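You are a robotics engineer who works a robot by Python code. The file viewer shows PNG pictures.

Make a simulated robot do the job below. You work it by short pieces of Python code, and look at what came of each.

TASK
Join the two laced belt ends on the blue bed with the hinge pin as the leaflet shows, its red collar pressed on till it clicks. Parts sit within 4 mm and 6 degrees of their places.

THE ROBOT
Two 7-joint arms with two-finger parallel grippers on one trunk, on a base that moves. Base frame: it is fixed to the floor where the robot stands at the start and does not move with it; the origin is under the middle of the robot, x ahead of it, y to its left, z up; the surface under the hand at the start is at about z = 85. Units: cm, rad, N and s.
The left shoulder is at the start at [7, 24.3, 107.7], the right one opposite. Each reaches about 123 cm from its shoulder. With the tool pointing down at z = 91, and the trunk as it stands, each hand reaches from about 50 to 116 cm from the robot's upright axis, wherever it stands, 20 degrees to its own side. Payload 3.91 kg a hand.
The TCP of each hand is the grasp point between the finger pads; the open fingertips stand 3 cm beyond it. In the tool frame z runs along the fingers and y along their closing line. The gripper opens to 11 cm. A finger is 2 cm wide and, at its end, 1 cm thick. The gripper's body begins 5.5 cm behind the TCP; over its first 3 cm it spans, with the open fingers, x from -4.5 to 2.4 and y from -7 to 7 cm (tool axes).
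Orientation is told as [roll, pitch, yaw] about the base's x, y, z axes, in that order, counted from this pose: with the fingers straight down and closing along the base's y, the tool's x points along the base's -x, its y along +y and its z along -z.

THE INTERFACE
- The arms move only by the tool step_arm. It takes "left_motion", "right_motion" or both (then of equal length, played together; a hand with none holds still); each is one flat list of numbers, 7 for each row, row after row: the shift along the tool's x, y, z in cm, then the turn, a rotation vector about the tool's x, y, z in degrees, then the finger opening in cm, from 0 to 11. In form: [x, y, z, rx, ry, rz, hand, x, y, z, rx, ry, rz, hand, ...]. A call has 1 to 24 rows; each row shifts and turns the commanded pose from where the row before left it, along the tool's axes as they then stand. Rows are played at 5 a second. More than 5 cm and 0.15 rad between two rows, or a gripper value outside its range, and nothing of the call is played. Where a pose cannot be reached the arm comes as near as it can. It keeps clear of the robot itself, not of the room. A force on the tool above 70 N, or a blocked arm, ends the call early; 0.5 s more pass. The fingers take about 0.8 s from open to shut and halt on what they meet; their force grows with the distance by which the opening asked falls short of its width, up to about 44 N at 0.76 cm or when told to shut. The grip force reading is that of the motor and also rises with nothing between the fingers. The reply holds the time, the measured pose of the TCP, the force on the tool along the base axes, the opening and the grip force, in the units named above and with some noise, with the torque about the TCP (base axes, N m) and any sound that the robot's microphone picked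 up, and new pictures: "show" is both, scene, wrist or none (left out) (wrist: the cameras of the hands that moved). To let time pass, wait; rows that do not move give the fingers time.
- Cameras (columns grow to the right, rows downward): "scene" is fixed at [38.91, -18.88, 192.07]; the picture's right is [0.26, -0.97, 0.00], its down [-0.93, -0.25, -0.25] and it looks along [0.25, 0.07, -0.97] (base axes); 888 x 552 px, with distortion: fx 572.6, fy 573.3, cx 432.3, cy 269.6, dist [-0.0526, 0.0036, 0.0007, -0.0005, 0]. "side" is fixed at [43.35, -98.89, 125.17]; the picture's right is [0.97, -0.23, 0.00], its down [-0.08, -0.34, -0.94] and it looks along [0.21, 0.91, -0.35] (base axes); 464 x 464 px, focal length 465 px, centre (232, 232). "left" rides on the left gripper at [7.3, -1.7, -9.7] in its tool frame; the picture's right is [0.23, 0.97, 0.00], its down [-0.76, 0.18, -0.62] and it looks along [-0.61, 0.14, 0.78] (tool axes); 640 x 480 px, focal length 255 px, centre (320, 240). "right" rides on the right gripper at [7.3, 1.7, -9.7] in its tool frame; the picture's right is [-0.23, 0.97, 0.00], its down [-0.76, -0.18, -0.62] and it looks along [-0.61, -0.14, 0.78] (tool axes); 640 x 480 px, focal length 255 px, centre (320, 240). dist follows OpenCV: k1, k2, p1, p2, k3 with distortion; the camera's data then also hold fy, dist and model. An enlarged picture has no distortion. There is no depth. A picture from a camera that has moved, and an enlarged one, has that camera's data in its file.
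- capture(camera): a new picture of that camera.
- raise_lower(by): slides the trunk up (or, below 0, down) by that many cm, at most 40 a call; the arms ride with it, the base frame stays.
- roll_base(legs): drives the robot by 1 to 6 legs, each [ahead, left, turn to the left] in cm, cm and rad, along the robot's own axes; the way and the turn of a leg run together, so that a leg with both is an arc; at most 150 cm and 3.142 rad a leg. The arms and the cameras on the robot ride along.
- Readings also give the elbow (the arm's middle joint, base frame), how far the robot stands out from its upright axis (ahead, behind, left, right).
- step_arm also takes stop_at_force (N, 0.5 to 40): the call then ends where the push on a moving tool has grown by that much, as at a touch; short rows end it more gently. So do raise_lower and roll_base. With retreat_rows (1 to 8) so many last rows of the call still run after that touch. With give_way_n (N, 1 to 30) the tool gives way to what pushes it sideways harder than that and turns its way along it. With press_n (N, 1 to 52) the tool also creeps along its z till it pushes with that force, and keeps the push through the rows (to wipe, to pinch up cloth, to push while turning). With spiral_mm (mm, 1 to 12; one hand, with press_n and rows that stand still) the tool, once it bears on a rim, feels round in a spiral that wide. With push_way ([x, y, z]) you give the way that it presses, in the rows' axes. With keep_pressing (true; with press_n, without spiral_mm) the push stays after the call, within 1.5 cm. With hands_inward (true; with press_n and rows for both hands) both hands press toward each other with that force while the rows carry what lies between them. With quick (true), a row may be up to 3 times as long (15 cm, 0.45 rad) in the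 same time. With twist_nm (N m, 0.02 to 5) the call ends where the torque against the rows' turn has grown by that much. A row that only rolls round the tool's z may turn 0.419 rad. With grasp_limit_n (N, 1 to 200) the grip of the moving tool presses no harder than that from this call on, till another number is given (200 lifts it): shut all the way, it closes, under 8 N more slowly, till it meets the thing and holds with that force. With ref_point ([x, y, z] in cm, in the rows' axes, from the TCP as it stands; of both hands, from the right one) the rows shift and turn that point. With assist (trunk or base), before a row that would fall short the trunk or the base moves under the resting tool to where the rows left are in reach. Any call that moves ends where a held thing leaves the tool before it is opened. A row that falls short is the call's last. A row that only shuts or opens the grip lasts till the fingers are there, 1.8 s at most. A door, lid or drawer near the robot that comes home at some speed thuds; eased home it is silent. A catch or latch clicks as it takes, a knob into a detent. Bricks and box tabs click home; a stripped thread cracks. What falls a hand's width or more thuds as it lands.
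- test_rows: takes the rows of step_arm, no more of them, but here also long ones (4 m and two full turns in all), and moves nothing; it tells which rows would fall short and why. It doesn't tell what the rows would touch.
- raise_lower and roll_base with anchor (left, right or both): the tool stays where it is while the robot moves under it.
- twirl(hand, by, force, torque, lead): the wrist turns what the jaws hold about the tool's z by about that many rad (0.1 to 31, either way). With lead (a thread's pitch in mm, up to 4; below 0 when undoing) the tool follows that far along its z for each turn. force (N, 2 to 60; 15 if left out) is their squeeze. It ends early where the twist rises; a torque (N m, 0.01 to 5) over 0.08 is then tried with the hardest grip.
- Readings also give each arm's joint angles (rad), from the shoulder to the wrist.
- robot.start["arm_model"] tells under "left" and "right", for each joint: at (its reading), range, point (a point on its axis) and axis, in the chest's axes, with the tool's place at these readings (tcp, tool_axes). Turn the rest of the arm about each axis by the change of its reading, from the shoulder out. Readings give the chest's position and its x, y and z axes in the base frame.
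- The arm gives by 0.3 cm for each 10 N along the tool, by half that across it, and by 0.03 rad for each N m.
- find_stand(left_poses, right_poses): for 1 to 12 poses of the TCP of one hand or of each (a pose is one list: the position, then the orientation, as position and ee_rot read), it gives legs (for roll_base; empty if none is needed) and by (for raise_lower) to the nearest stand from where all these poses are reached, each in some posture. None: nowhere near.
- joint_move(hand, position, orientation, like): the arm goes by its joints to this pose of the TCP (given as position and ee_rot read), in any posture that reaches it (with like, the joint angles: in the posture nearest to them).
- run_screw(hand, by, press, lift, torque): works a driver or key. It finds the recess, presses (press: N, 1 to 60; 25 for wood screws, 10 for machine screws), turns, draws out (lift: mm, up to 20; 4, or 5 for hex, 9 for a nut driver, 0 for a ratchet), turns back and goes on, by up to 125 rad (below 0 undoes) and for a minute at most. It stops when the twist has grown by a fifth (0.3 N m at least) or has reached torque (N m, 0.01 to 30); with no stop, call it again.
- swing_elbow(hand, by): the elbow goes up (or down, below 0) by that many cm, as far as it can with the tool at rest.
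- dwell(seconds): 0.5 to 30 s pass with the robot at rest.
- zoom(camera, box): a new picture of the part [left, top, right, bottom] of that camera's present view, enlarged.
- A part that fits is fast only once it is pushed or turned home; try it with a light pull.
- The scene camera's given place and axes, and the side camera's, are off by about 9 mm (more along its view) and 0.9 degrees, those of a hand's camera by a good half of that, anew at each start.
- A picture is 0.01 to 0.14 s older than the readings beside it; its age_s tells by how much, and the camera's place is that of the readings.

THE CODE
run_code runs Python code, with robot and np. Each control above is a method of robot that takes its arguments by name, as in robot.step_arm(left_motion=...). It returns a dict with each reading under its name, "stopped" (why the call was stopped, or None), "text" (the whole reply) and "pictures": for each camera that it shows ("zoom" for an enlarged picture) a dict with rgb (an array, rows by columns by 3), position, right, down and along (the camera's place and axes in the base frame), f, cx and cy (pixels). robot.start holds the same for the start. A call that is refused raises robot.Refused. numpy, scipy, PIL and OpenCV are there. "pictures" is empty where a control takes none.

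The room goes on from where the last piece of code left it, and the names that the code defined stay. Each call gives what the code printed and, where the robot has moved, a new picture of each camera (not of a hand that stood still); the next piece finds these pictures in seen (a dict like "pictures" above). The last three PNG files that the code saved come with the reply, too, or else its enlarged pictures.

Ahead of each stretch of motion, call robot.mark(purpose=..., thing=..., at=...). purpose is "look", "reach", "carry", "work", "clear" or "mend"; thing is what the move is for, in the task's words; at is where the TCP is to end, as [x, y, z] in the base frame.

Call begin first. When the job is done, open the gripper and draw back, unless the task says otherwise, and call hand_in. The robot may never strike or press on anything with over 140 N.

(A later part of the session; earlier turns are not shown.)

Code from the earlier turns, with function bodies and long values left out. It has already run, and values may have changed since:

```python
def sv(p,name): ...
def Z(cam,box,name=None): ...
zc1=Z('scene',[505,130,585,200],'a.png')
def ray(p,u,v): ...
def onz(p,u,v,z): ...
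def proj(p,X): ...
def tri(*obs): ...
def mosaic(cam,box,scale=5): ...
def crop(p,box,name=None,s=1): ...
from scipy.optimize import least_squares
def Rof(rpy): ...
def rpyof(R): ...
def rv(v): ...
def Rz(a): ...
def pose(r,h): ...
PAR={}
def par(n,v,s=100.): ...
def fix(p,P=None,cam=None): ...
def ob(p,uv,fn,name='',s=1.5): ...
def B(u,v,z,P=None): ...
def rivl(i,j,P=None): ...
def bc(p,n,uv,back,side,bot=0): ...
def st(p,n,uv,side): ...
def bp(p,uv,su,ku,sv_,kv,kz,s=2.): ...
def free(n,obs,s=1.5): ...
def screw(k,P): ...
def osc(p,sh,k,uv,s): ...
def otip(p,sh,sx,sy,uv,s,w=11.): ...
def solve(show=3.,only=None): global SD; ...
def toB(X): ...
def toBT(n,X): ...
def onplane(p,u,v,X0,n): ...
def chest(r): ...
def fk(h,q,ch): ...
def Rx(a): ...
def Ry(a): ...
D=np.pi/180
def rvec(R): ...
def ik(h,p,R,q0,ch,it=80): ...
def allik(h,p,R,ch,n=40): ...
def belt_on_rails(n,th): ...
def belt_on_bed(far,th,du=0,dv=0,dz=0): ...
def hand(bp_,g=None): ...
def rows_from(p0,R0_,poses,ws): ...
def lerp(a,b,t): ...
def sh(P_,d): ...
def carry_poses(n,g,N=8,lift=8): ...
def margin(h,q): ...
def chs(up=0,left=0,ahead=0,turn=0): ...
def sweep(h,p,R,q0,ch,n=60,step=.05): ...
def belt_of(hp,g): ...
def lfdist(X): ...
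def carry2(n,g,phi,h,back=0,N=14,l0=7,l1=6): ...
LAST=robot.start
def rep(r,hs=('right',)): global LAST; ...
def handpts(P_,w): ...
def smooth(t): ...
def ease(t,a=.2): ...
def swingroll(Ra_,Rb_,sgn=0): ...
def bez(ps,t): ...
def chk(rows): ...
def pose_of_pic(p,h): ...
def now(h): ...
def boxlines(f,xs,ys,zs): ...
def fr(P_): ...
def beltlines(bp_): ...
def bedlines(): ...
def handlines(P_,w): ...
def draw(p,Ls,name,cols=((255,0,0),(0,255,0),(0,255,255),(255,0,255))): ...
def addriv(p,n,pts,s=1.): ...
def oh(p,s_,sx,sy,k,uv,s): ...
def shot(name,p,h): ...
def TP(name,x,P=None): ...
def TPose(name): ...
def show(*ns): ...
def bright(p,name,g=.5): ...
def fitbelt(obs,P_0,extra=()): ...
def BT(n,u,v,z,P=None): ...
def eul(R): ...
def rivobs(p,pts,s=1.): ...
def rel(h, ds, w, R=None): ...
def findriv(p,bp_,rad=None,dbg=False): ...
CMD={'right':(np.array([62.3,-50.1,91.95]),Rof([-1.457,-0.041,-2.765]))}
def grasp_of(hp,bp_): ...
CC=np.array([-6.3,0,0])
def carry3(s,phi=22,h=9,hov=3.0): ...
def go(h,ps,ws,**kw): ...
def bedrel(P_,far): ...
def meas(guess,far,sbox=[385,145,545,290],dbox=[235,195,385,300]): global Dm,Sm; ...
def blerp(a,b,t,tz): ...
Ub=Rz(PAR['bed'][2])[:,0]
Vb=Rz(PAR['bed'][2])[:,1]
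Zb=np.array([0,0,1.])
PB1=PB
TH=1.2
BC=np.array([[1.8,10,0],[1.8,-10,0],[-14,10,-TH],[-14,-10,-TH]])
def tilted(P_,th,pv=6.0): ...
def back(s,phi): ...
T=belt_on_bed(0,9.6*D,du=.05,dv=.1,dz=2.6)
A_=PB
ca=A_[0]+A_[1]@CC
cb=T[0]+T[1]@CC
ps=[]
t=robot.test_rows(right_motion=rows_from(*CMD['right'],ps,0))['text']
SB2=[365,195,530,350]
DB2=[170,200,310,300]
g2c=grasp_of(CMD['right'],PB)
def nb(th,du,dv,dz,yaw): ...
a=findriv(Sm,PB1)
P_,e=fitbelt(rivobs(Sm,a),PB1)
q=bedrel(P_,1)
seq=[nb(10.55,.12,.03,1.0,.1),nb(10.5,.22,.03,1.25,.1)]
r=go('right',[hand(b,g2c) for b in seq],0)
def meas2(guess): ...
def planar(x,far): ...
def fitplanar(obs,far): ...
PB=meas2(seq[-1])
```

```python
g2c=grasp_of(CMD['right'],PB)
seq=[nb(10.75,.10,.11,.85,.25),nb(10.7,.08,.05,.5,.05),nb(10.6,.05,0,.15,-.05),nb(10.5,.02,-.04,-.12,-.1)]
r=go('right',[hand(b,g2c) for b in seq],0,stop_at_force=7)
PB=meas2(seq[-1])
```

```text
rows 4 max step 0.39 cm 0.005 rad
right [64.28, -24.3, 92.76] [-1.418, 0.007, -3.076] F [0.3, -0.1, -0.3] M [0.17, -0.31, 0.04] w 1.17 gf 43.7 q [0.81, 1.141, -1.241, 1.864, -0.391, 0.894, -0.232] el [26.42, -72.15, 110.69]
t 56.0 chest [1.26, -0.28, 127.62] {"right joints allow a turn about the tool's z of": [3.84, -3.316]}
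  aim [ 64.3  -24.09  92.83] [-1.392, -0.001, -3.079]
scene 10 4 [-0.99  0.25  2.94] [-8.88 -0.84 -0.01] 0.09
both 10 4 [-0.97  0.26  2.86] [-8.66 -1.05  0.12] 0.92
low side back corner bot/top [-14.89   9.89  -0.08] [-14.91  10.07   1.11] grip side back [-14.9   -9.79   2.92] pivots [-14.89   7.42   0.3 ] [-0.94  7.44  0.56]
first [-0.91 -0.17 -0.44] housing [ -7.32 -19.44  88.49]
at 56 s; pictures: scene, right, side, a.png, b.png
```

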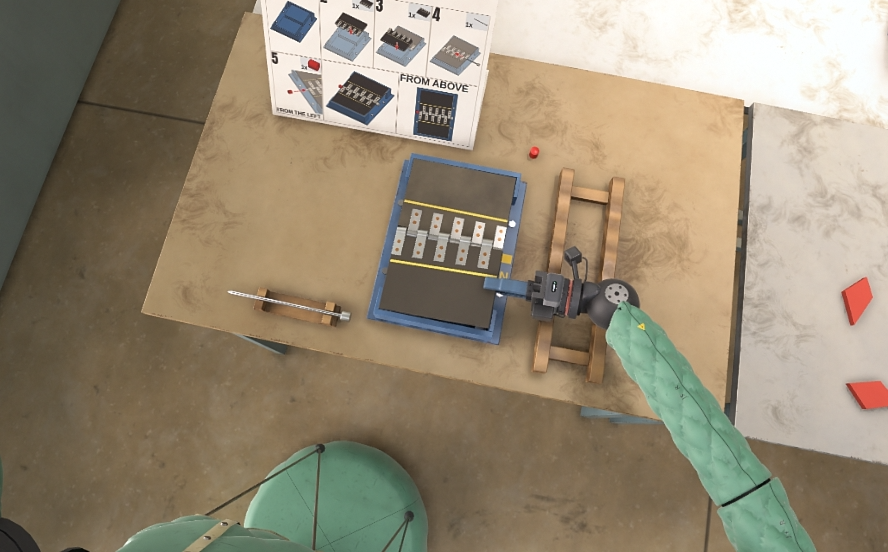

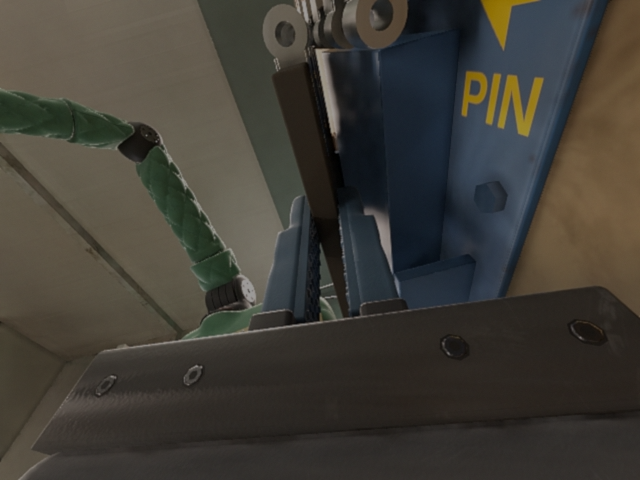

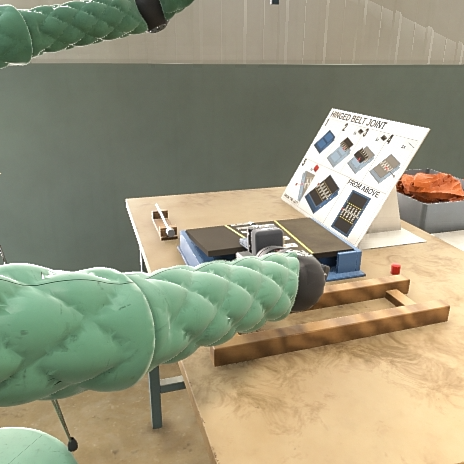

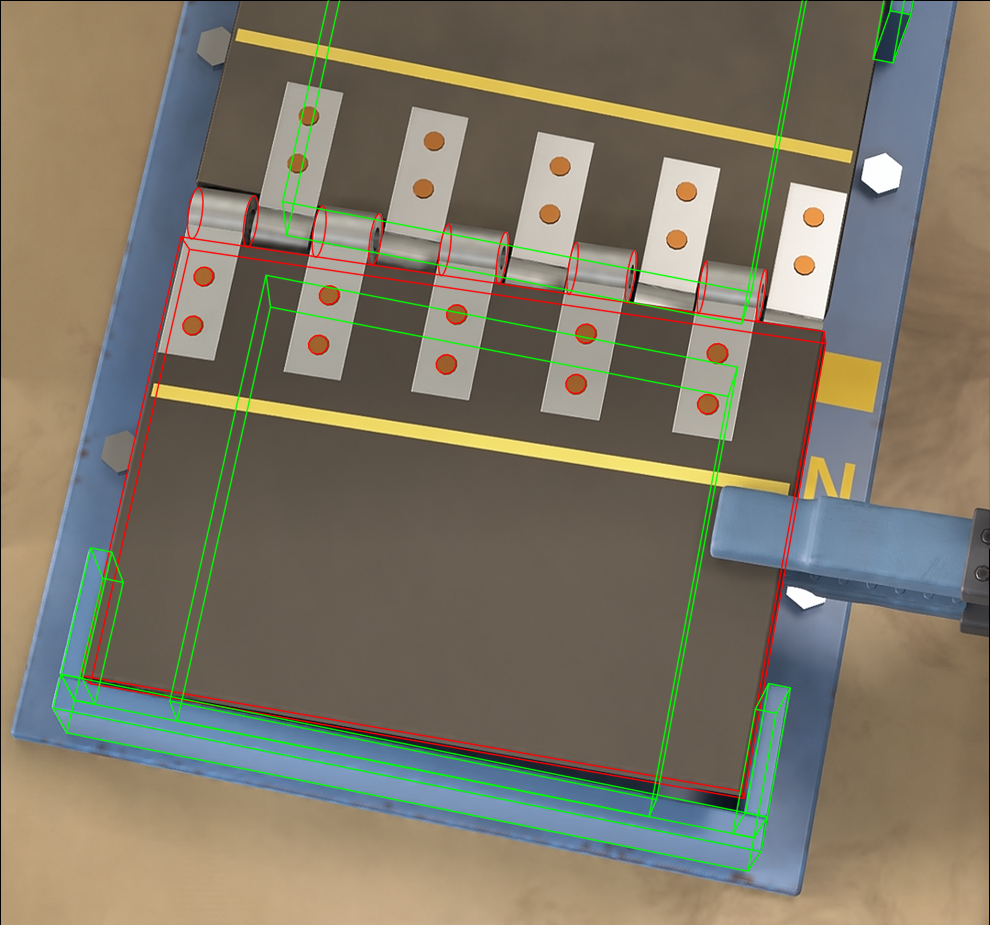

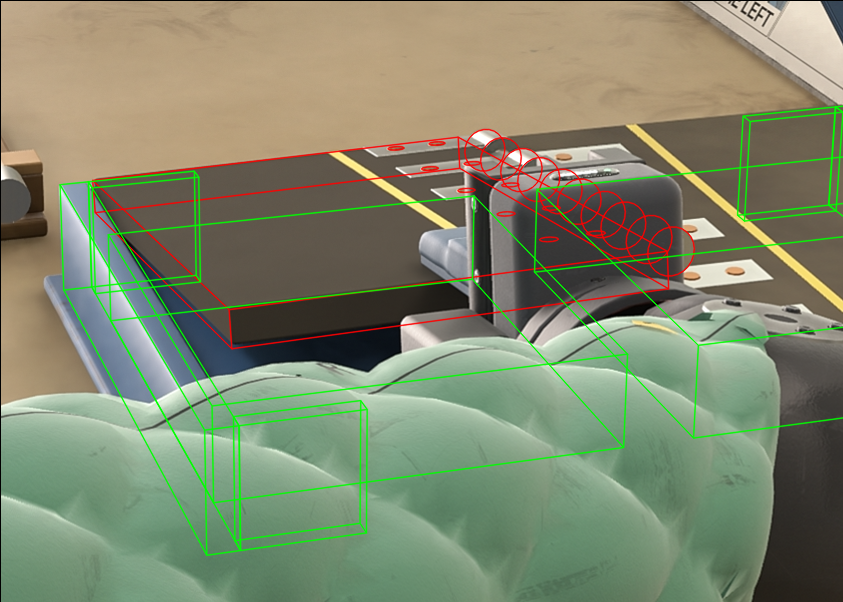

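```python
c=CMD['right']
ps=[sh(c,Vb*b-Ub*a) for a,b in[(0,.1),(0,.16),(.02,.22),(.03,.28),(.03,.34),(.03,.38)]]
r=go('right',ps,[2.2,3.4,4.6,5.8,7,8.2])
PB=meas2(belt_on_bed(0,0));print('second',fitplanar(rivobs(Sm,findriv(Sm,PB)),0))
```

```text
rows 6 max step 0.10 cm 0.000 rad
right [64.16, -23.96, 92.87] [-1.398, -0.002, -3.074] F [0.7, 0.4, -0.2] M [-0.01, -0.02, 0.03] w 8.22 gf 0.1 q [0.826, 1.141, -1.253, 1.873, -0.417, 0.881, -0.199] el [26.84, -71.88, 111.12]
t 58.0 chest [1.26, -0.26, 127.61] {"right joints allow a turn about the tool's z of": [3.84, -3.316]}
  aim [ 64.24 -23.72  92.83] [-1.392, -0.001, -3.079]
scene 10 2 [-1.07 -0.01  1.71] [-0.52 -1.8   0.02] 0.10
both 10 2 [-1.07 -0.01  1.74] [-0.64 -2.27  0.02] 0.16
low side back corner bot/top [-14.97   9.92  -0.12] [-15.01   9.93   1.08] grip side back [-14.97  -9.98   0.1 ] pivots [-14.97   7.42  -0.1 ] [-1.03  7.42  0.46]
first [-0.92 -0.16 -0.4 ] housing [ -7.43 -19.17  88.78]
second (array([-0.95,  0.01,  0.16]), np.float64(0.5460655430579341))
at 58 s; pictures: scene, right, side, a.png, b.png
```

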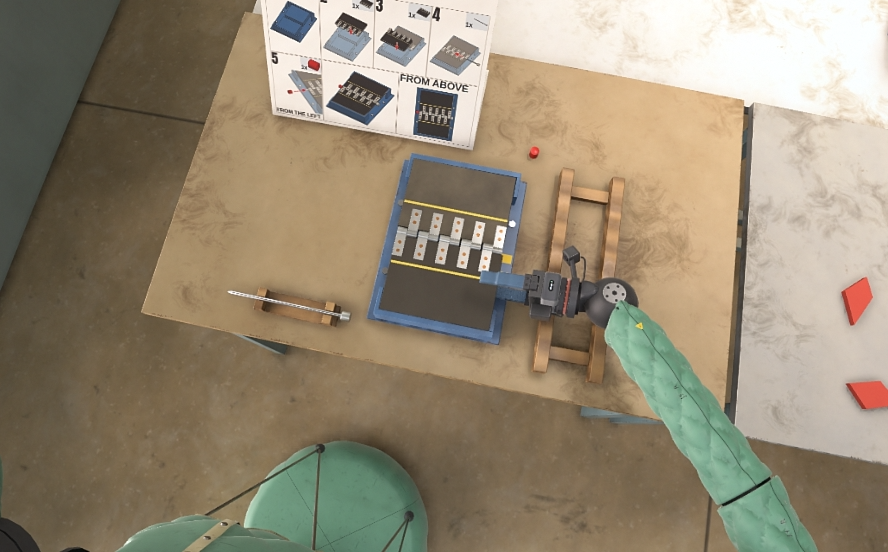

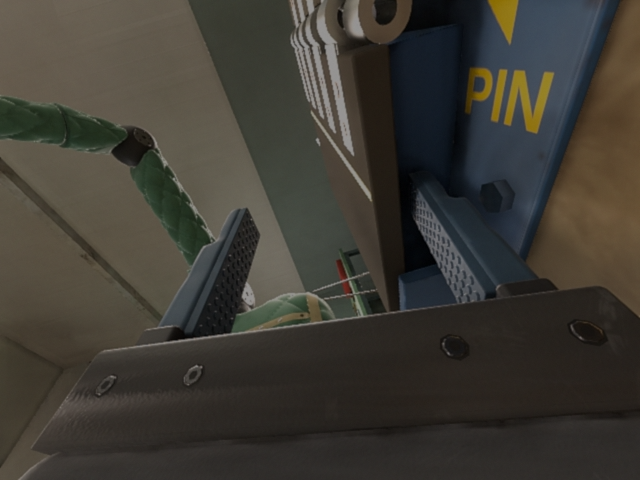

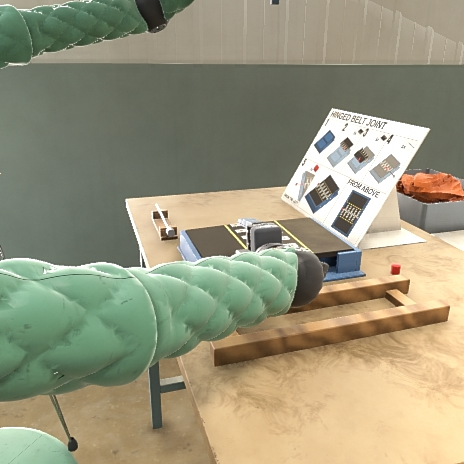

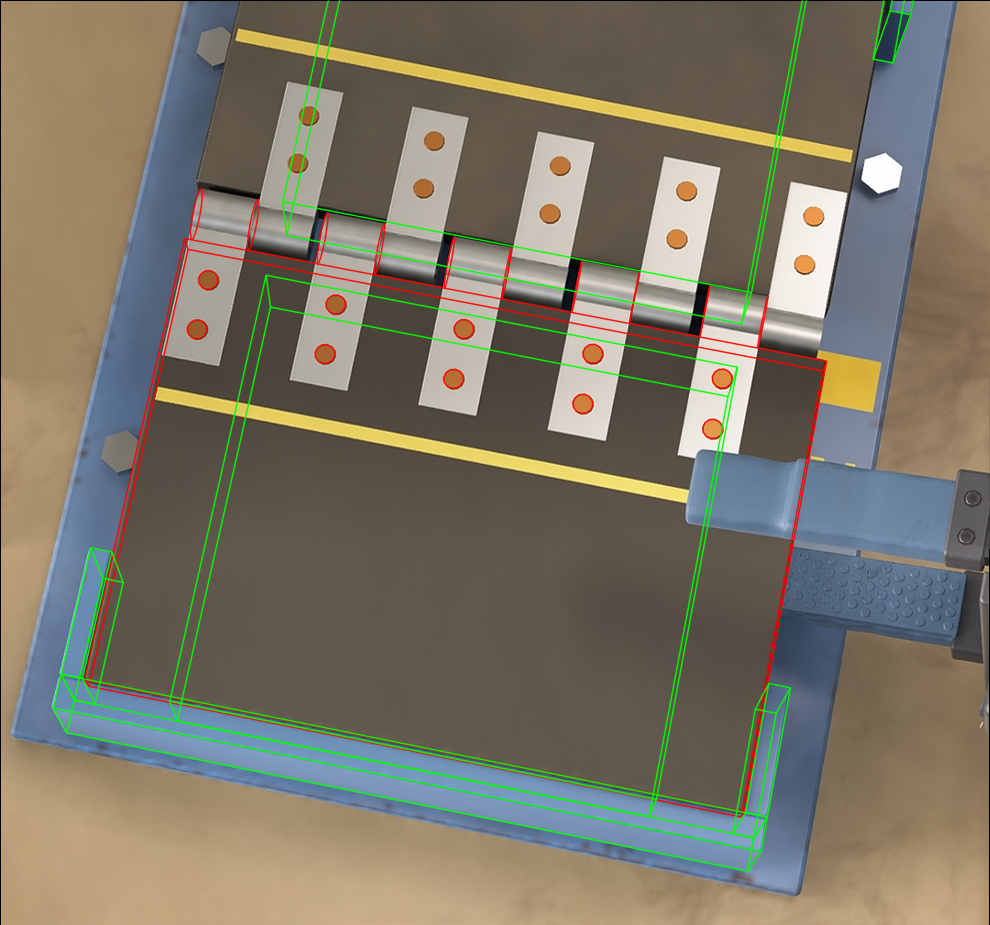

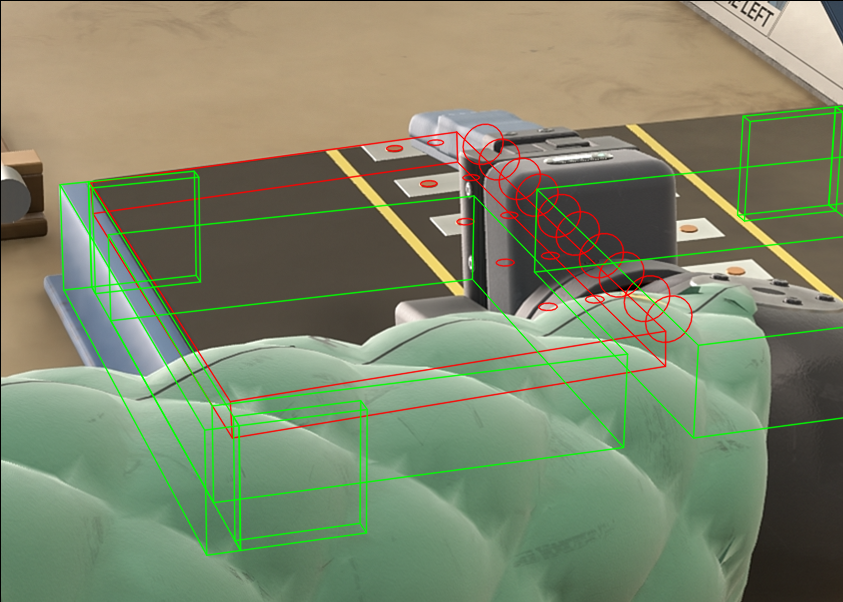

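```python
R6=mosaic('right',[280,0,460,320],5);bright(R6,'a.png',.6)
zz=Z('scene',[385,215,515,265],'b.png')
draw(R6,[beltlines(PB),beltlines(planar([-.92,-.16,-.4],1)),bedlines()],'c.png')
P_=pose(LAST,'right');print(toB(fr(P_)(0,4.11,3)),toB(fr(P_)(0,5.11,3)),toB(fr(P_)(0,5.6,-4.2)),toB(fr(P_)(0,5.55,-5.5)))
```

```text
[-7.45 -8.09 88.31] [-7.45 -8.26 87.32] [ -7.44 -15.44  88.08] [ -7.44 -16.71  88.35]
at 58 s; pictures: a.png, b.png, c.png
```

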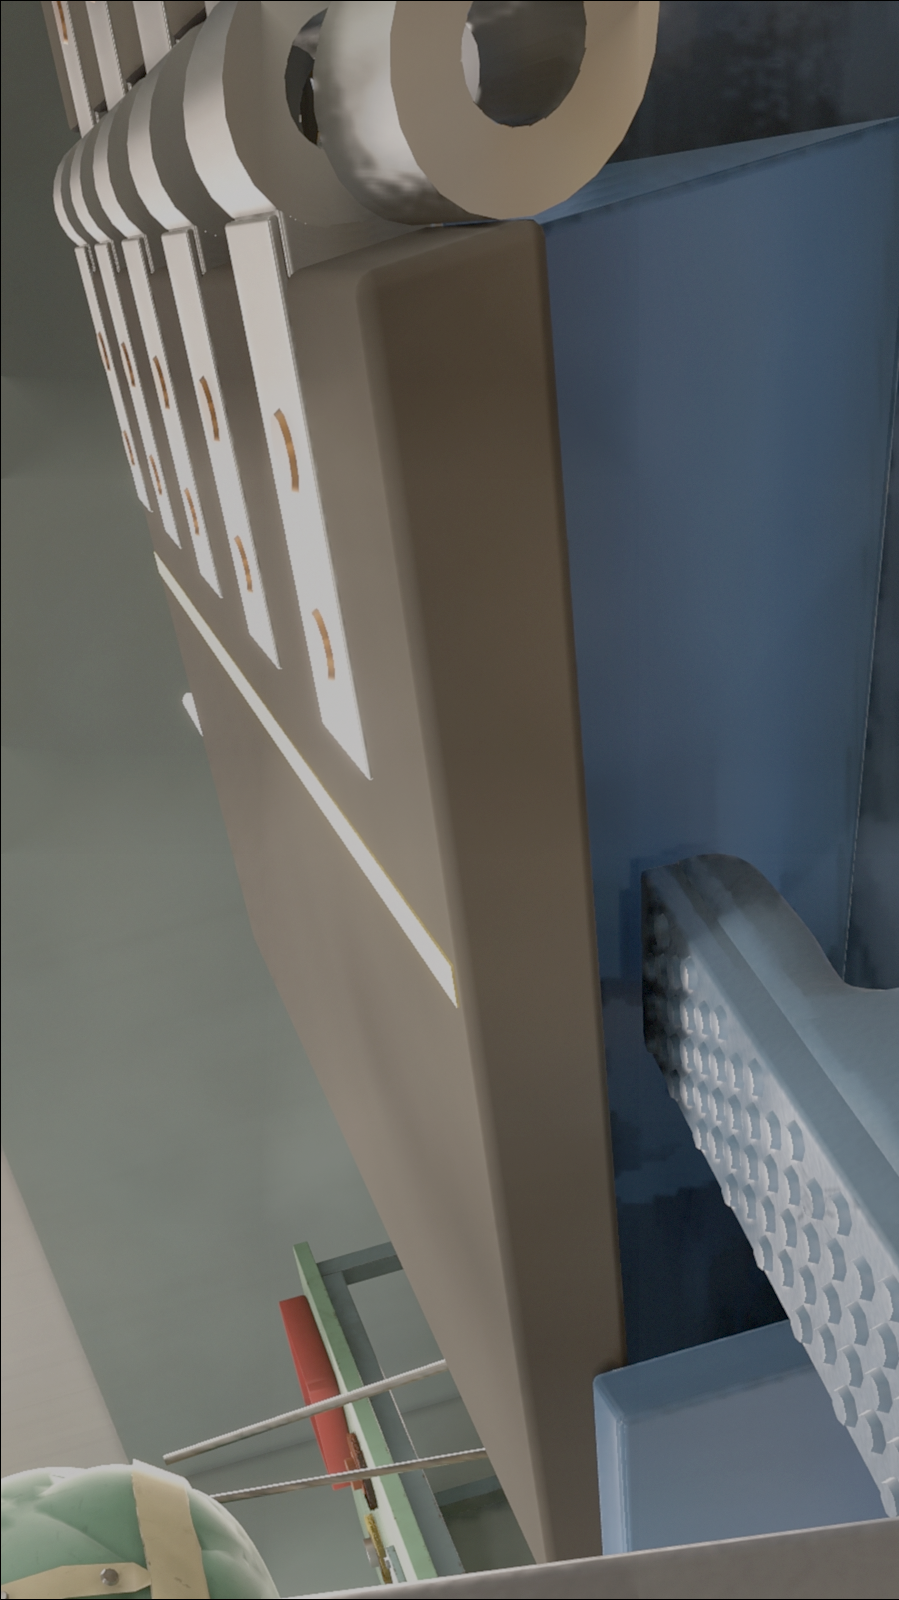

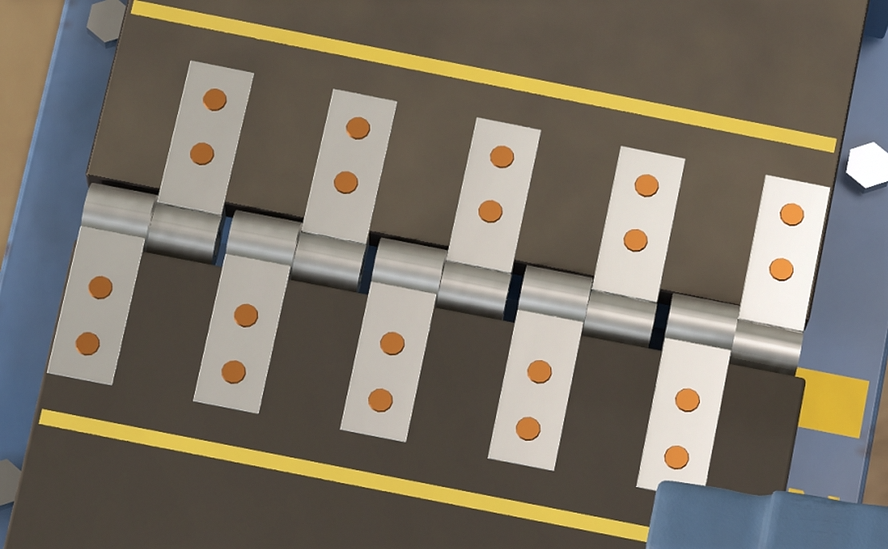

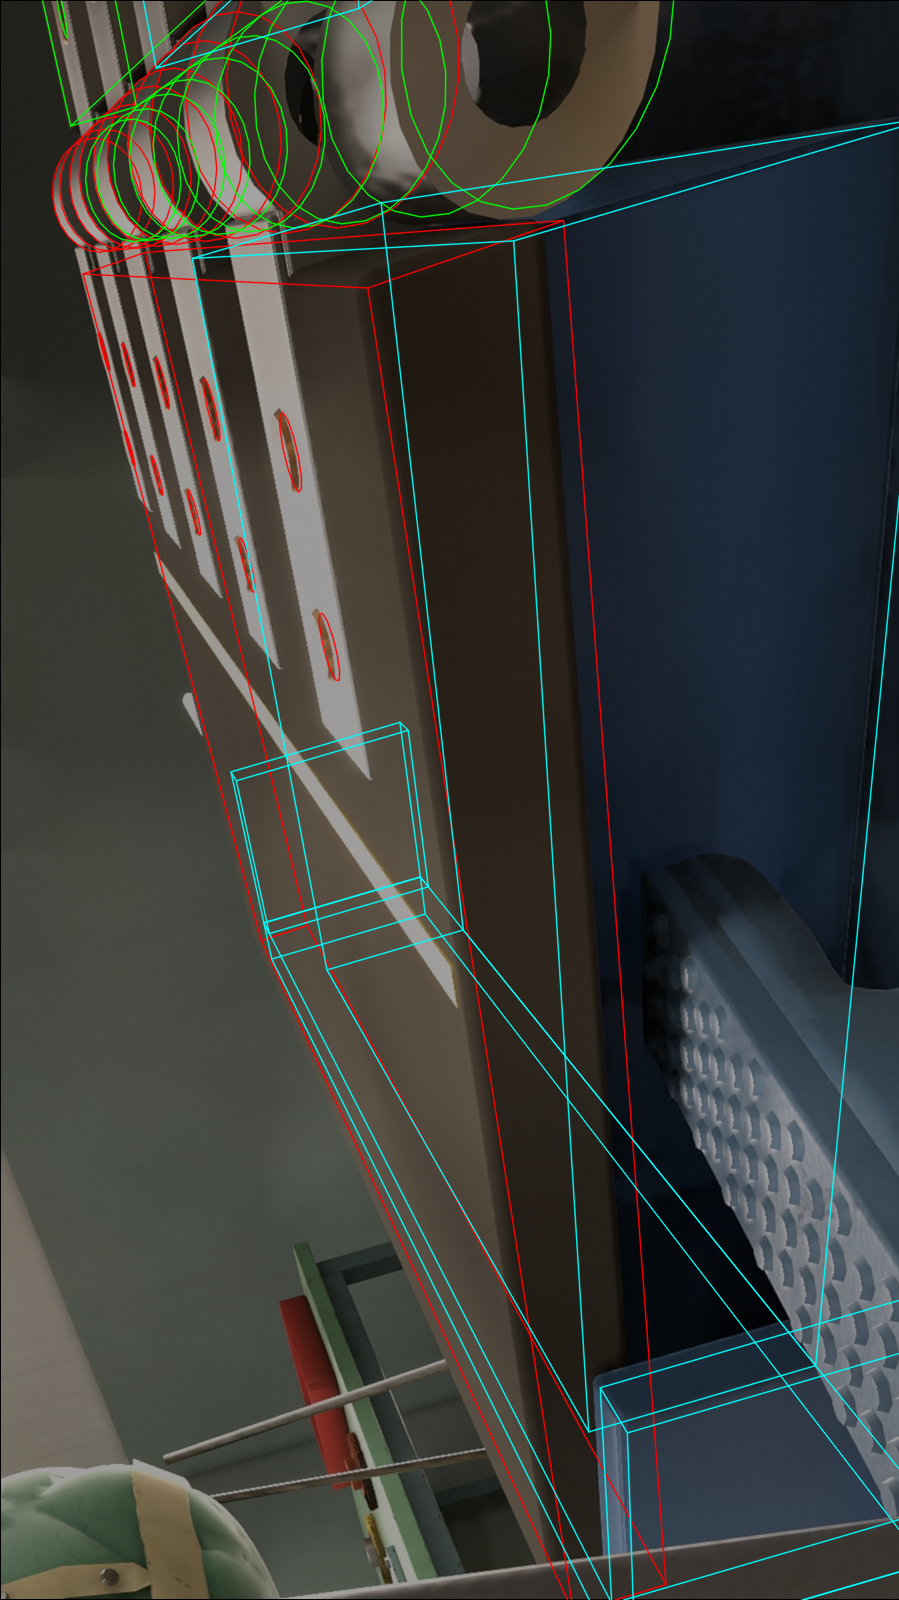

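```python
c=CMD['right'];tz=c[1][:,2]
ps=[sh(c,-tz*a+Zb*b) for a,b in[(.7,.1),(1.7,.3),(2.3,.6),(2.35,1.6)]]
robot.mark(purpose='mend',thing='second belt end',at=[float(x) for x in ps[-1][0]+Vb*.7])
r=go('right',ps,8.2)
print(toB(fr(pose(r,'right'))(0,4.11,3)),toB(fr(now('right'))(0,4.11,3)))
c=CMD['right']
r=go('right',[sh(c,Vb*a) for a in(.25,.45,.6,.7)],8.2,stop_at_force=10)
print(toB(fr(pose(r,'right'))(0,4.11,3)),toB(fr(now('right'))(0,4.11,3)))
PB=meas2(PB);print('second',fitplanar(rivobs(Sm,findriv(Sm,PB)),0))
R7=mosaic('right',[280,0,480,320],4);bright(R7,'c.png',.6)
```

```text
rows 4 max step 1.05 cm 0.000 rad
right [64.34, -26.16, 94.83] [-1.398, -0.002, -3.074] F [0.2, 0.7, 0.3] M [0.02, 0.01, -0.01] w 8.22 gf 0.0 q [0.834, 1.178, -1.232, 1.876, -0.401, 0.918, -0.185] el [25.81, -73.15, 112.72]
t 59.2 chest [1.18, -0.17, 127.61] {"right joints allow a turn about the tool's z of": [3.84, -3.316]}
  aim [ 64.39 -26.03  94.85] [-1.392, -0.001, -3.079]
[ -7.41 -10.3   90.27] [ -7.27 -10.17  90.27]
rows 4 max step 0.25 cm 0.000 rad
STOPPED stopped in row 4 (right hand): the force on the tool changed by as much as was asked; the commanded pose now lies on the row's line, as far along as the tool got
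right [64.36, -25.82, 94.87] [-1.386, -0.003, -3.075] F [0.8, 0.4, 0.4] M [-0.03, 0.02, 0.0] w 8.22 gf 0.0 q [0.84, 1.175, -1.236, 1.88, -0.415, 0.911, -0.173] el [26.05, -72.88, 112.49]
t 60.7 chest [1.18, -0.18, 127.61] {"right joints allow a turn about the tool's z of": [3.84, -3.316], 'stopped in row 4 (right hand)': "the force on the tool changed by as much as was asked; the commanded pose now lies on the row's line, as far along as the tool got"}
  aim [ 64.34 -25.33  94.85] [-1.392, -0.001, -3.079]
[ -7.37 -10.01  90.28] [-7.26 -9.89 90.32]
scene 10 5 [-1.08 -0.01  1.75] [-0.81 -1.82 -0.06] 0.09
both 10 5 [-1.08 -0.    1.72] [-0.72 -1.6   0.  ] 0.26
low side back corner bot/top [-14.99   9.93   0.  ] [-15.02   9.94   1.2 ] grip side back [-14.99  -9.97   0.25] pivots [-14.99   7.43   0.03] [-1.04  7.43  0.42]
first [-0.92 -0.16 -0.39] housing [ -7.37 -21.09  90.88]
second (array([-0.95,  0.02,  0.15]), np.float64(0.5528977887836588))
at 61 s; pictures: scene, right, side, a.png, b.png, c.png
```

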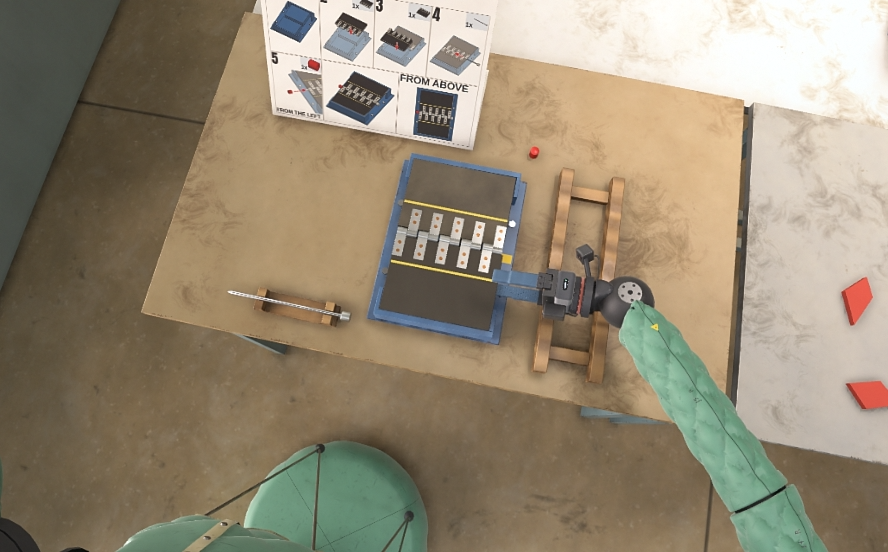

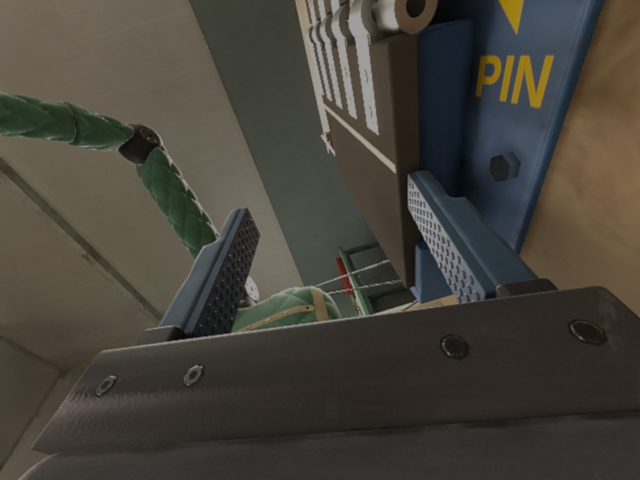

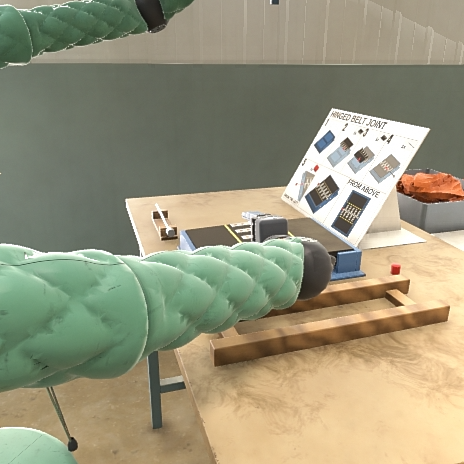

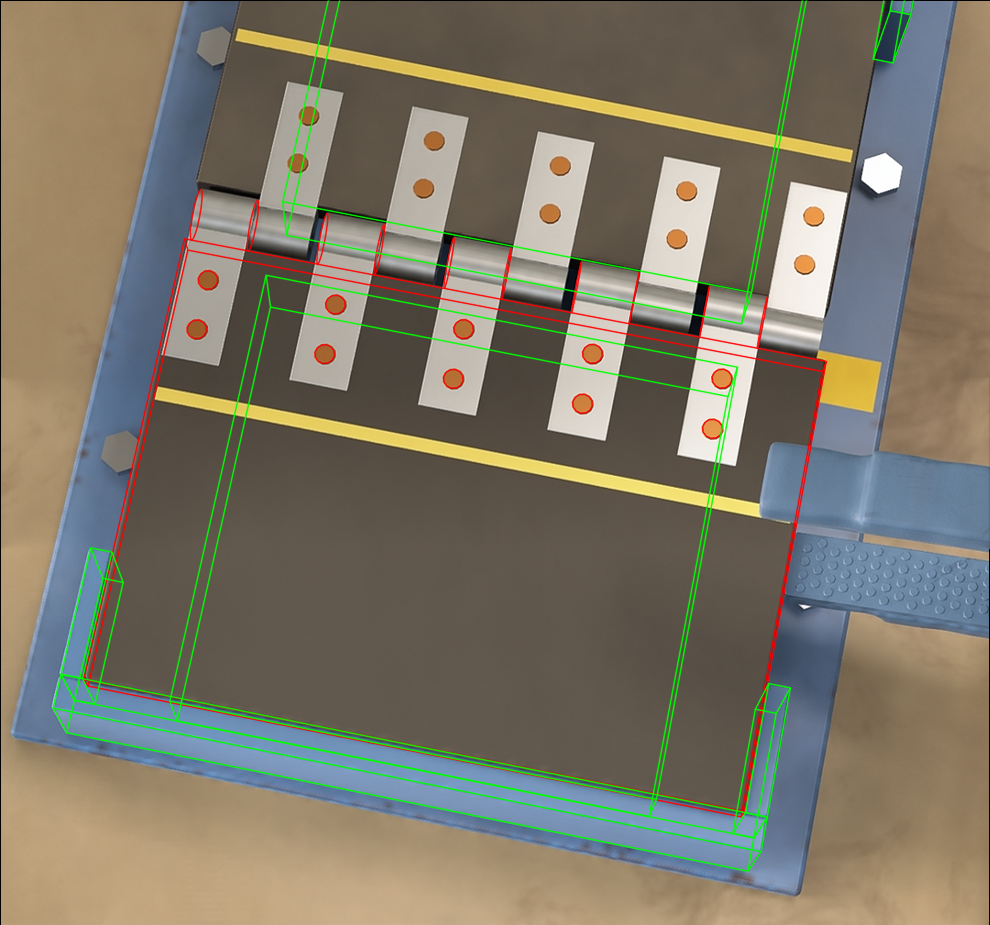

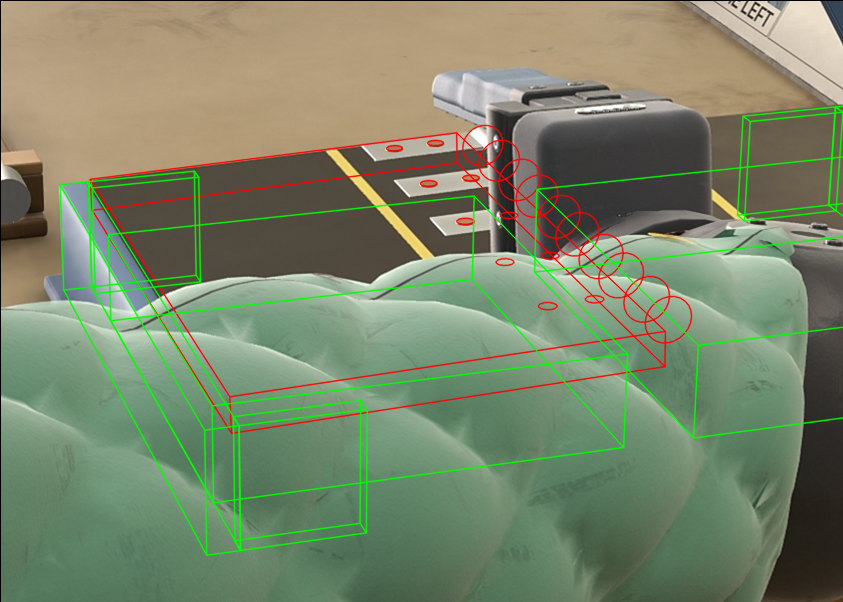

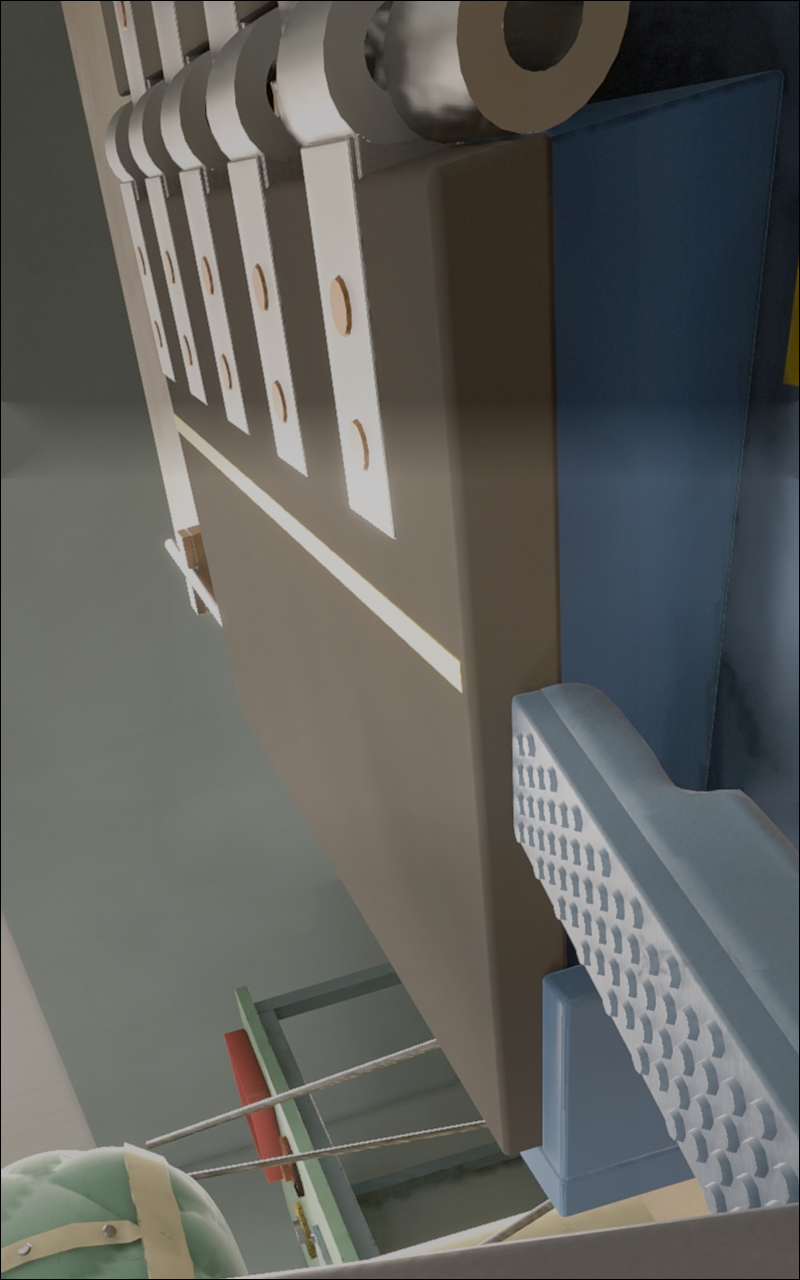

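```python
Rdown=np.stack([Ub,-Vb,-Zb],1)
c=CMD['right'];Tp=(B(-2.8,1.0,0)*[1,1,0]+[0,0,94.4],Rdown)
us=np.linspace(0,1,14)[1:]
ps=[(bez([c[0],c[0]-Vb*1.2+Zb*3,c[0]+Zb*6,Tp[0]+Zb*5,Tp[0]],float(ease(u,.15))),lerp(c,Tp,float(ease(min(u/.92,1),.15)))[1]) for u in us]
for p in ps: print(toB(fr(p)(0,4.1,3)).round(1),toB(fr(p)(0,5.1,3)).round(1),toB(fr(p)(0,5.55,-5.5)).round(1))
print(robot.test_rows(right_motion=rows_from(*c,ps+[sh(Tp,-2*Zb)],7))['text']);chk(rows_from(*c,ps,7))
```

```text
[ -7.4 -10.3  90.5] [ -7.4 -10.5  89.5] [ -7.4 -18.9  91. ]
[ -7.4 -11.   91.1] [ -7.4 -11.3  90.2] [ -7.4 -19.5  92.5]
[ -7.3 -11.6  91.9] [ -7.3 -12.   91.1] [ -7.3 -19.8  94.5]
[ -7.1 -11.7  92.7] [ -7.1 -12.3  91.9] [ -7.1 -19.5  96.4]
[ -6.7 -11.4  93.4] [ -6.7 -12.   92.7] [ -6.7 -18.6  98.1]
[ -6.2 -10.5  94. ] [ -6.2 -11.3  93.3] [ -6.2 -17.1  99.6]
[-5.6 -9.3 94.3] [ -5.6 -10.2  93.8] [ -5.6 -15.  100.8]
[-4.9 -7.8 94.4] [-4.9 -8.7 94. ] [ -4.9 -12.6 101.6]
[-4.2 -6.2 94.2] [-4.2 -7.1 93.9] [ -4.2  -9.9 102. ]
[-3.5 -4.7 93.8] [-3.5 -5.7 93.6] [ -3.5  -7.4 102. ]
[-3.  -3.6 92.9] [-3.  -4.6 92.9] [ -3.   -5.3 101.4]
[-2.8 -3.1 91.9] [-2.8 -4.1 91.9] [ -2.8  -4.6 100.4]
[-2.8 -3.1 91.4] [-2.8 -4.1 91.4] [-2.8 -4.5 99.9]
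every row is in reach
rows 13 max step 2.37 cm 0.136 rad
at 61 s; pictures: scene, side
```

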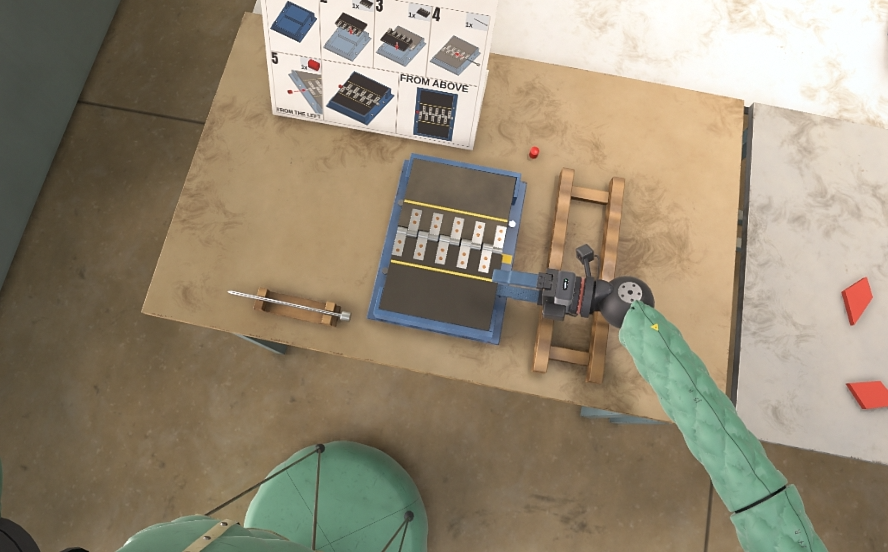

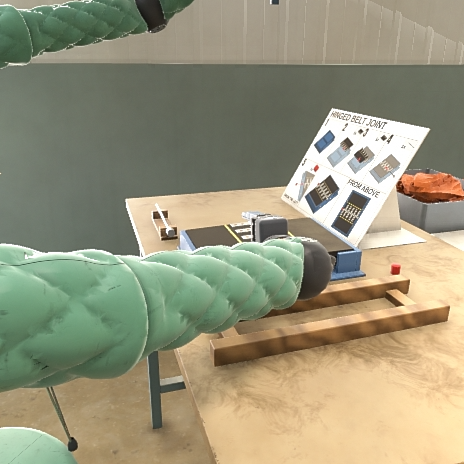

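```python
robot.mark(purpose='work',thing='second belt end',at=[float(x) for x in Tp[0]-Zb*1.15])
r=go('right',ps,8.2)
if not r['stopped']:
    c=CMD['right']
    r=go('right',[sh(c,-Zb*a) for a in(.4,.75,1.05,1.3,1.5)],8.2,stop_at_force=20)
PB=meas2(PB);print('second',fitplanar(rivobs(Sm,findriv(Sm,PB)),0))
R7=mosaic('right',[60,0,600,330],3);bright(R7,'c.png',.7)
```

```text
rows 13 max step 2.37 cm 0.136 rad
right [68.08, -12.45, 94.46] [-0.013, 0.004, -3.079] F [0.7, 0.1, -0.7] M [-0.01, -0.03, -0.05] w 8.22 gf 0.0 q [1.457, 0.754, -1.702, 2.004, -1.744, 1.401, 1.206] el [48.88, -58.94, 122.39]
t 64.3 chest [1.34, -0.09, 127.53] {"right joints allow a turn about the tool's z of": [1.745, -4.189]}
  aim [ 68.03 -12.34  94.4 ] [0.0, 0.0, -3.075]
rows 5 max step 0.40 cm 0.000 rad
right [67.81, -12.43, 93.25] [-0.009, 0.005, -3.08] F [0.3, -1.6, 6.9] M [-0.34, 0.04, 0.02] w 8.23 gf 0.6 q [1.443, 0.749, -1.709, 1.998, -1.761, 1.396, 1.21] el [48.7, -58.38, 121.57]
t 65.6 chest [1.29, -0.08, 127.55] {"right joints allow a turn about the tool's z of": [1.745, -4.189]}
  aim [ 68.03 -12.34  92.9 ] [0.0, 0.0, -3.075]
scene 3 6 [-1.08 -0.04  1.4 ] [-0.68 -0.58 -0.28] 0.00
both 3 6 [-1.06 -0.03  1.23] [ 0.06 -0.1  -0.08] 1.50
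low side back corner bot/top [-14.99   9.95   0.01] [-14.99   9.94   1.21] grip side back [-15.02  -9.95  -0.01] pivots [-14.99   7.45   0.01] [-1.04  7.43  0.04]
Traceback (most recent call last):
  File "code53", line 7, in <module>
    PB=meas2(PB);print('second',fitplanar(rivobs(Sm,findriv(Sm,PB)),0))
  File "code47", line 7, in meas2
    a=findriv(Sm,PB1);Q,e=fitplanar(rivobs(Sm,a),1);print('first',Q,'housing',toB(fr(pose(LAST,'right'))(0,5.55,-8)))
                          ~~~~~~~~~^^^^^^^^^^^^^^^^
  File "code47", line 12, in fitplanar
    o=least_squares(lambda x:np.concatenate([(proj(q,fr(planar(x,far))(*X))-uv)/s for q,X,uv,s in obs]),[-1,0,0],loss='soft_l1');return o.x,np.sqrt((o.fun**2).mean())
  File "code47", line 12, in <lambda>
    o=least_squares(lambda x:np.concatenate([(proj(q,fr(planar(x,far))(*X))-uv)/s for q,X,uv,s in obs]),[-1,0,0],loss='soft_l1');return o.x,np.sqrt((o.fun**2).mean())
                             ~~~~~~~~~~~~~~^^^^^^^^^^^^^^^^^^^^^^^^^^^^^^^^^^^^^^^^^^^^^^^^^^^^^^^^^^^^
ValueError: need at least one array to concatenate
at 66 s; pictures: scene, right, side, a.png, b.png
```

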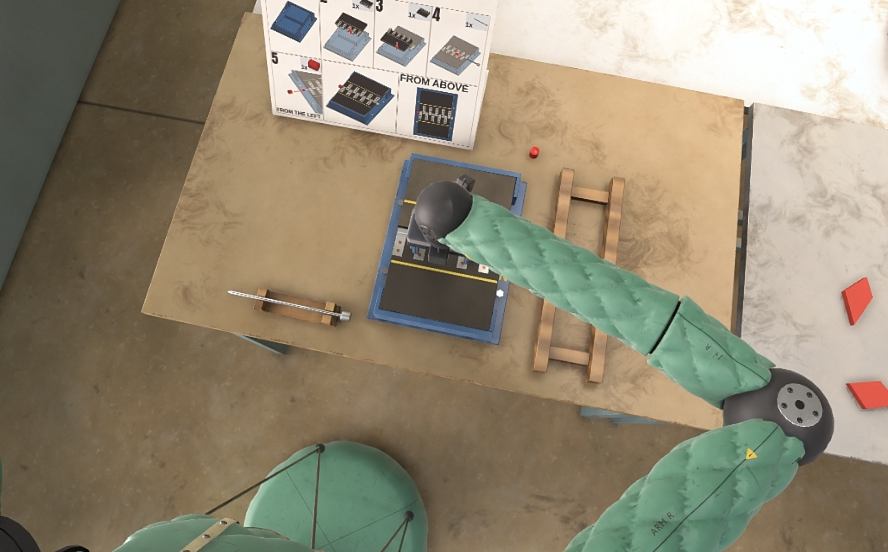

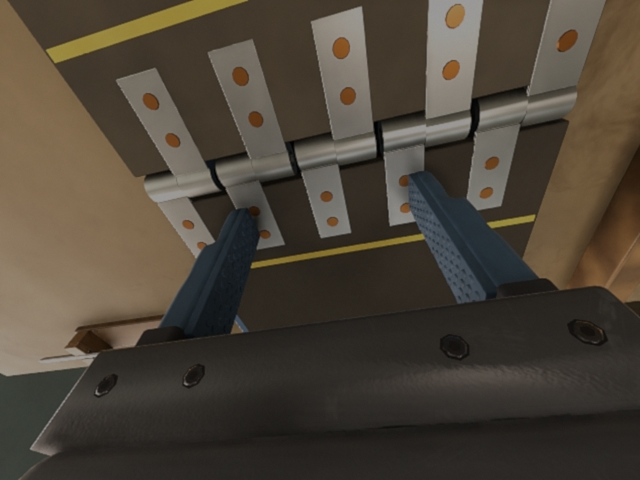

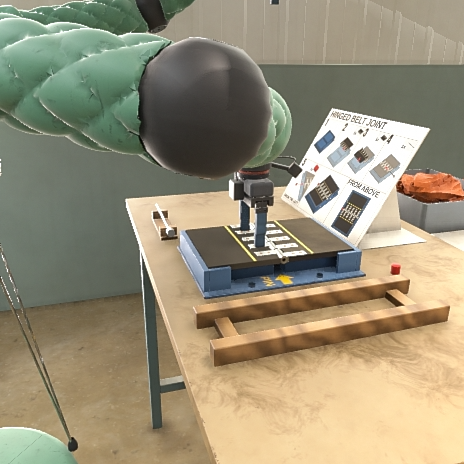

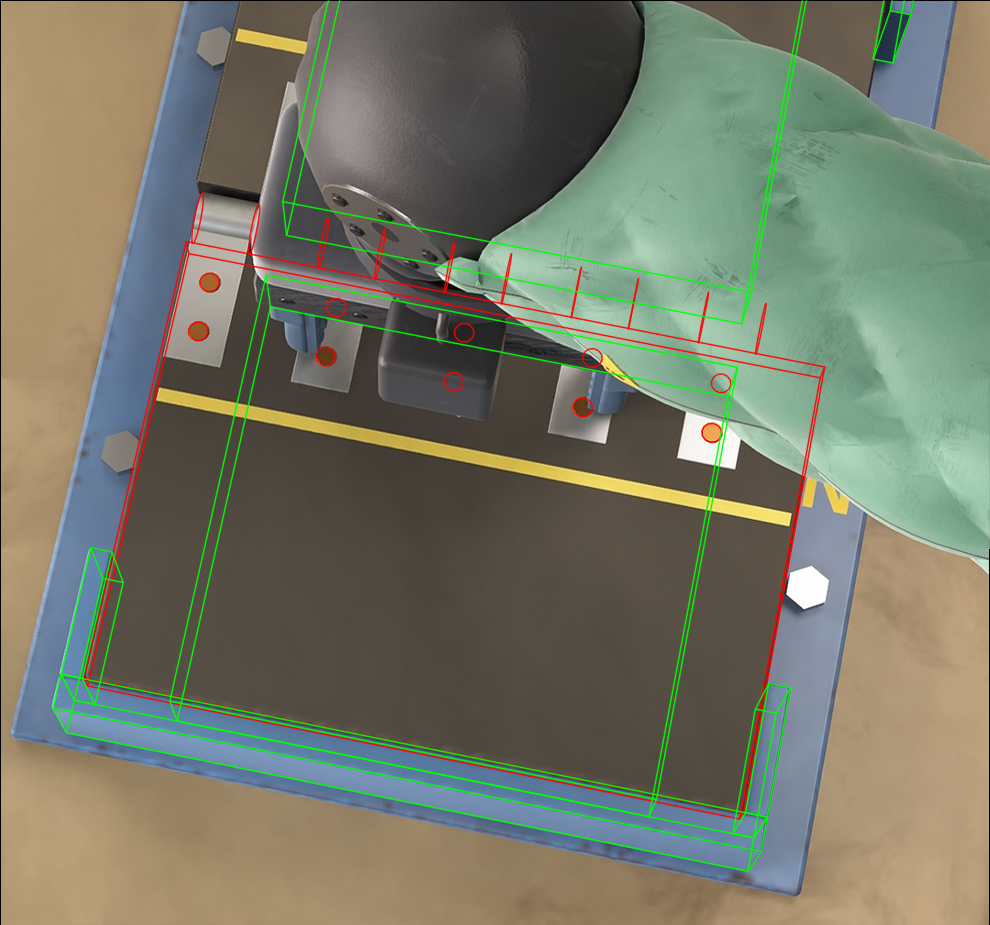

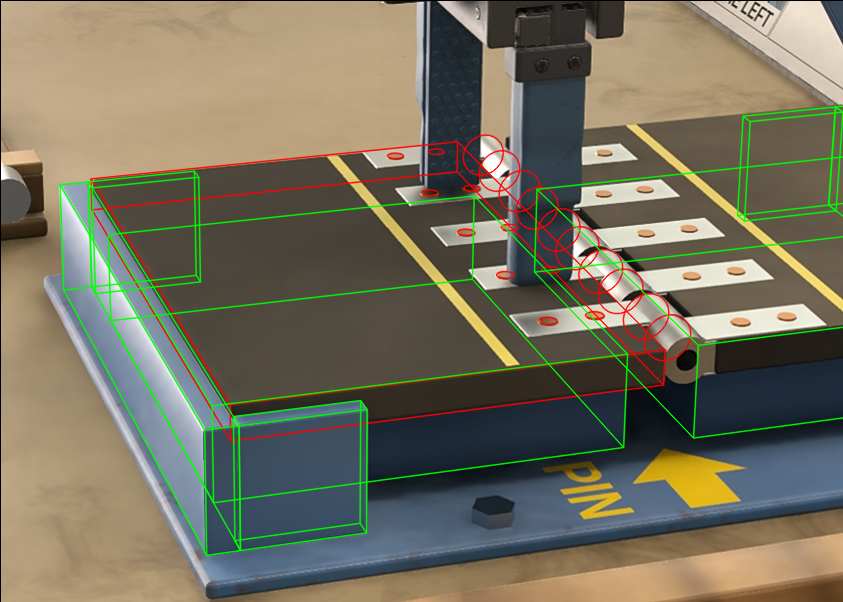

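```python
R7=mosaic('right',[60,0,620,280],3);shot('r7',R7,'right')
PB2=planar([-1.05,-.03,-.08],0);PB1=planar([-.92,-.16,-.4],1)
draw(R7,[beltlines(PB2),beltlines(PB1)],'a.png')
Sp=mosaic('scene',[220,275,368,335],6);Dp=mosaic('side',[140,185,217,262],6)
Sp2=crop(Sp,[0,0,2000,400],'b.png',2);Dp2=crop(Dp,[40,70,280,380],'c.png',4)
fc=fix(zc1)
print('collar dia',np.linalg.norm(onz(fix(zc1,cam='scene'),328.5,160,86.8)-onz(fix(zc1,cam='scene'),399.5,168,86.8)))
```

```text
Traceback (most recent call last):
  File "code54", line 7, in <module>
    fc=fix(zc1)
  File "code12", line 15, in fix
    P=P or PAR; cam=cam or p['cam']; c=P['c_'+cam]
                           ~^^^^^^^
KeyError: 'cam'
at 66 s; pictures: a.png, b.png, c.png
```

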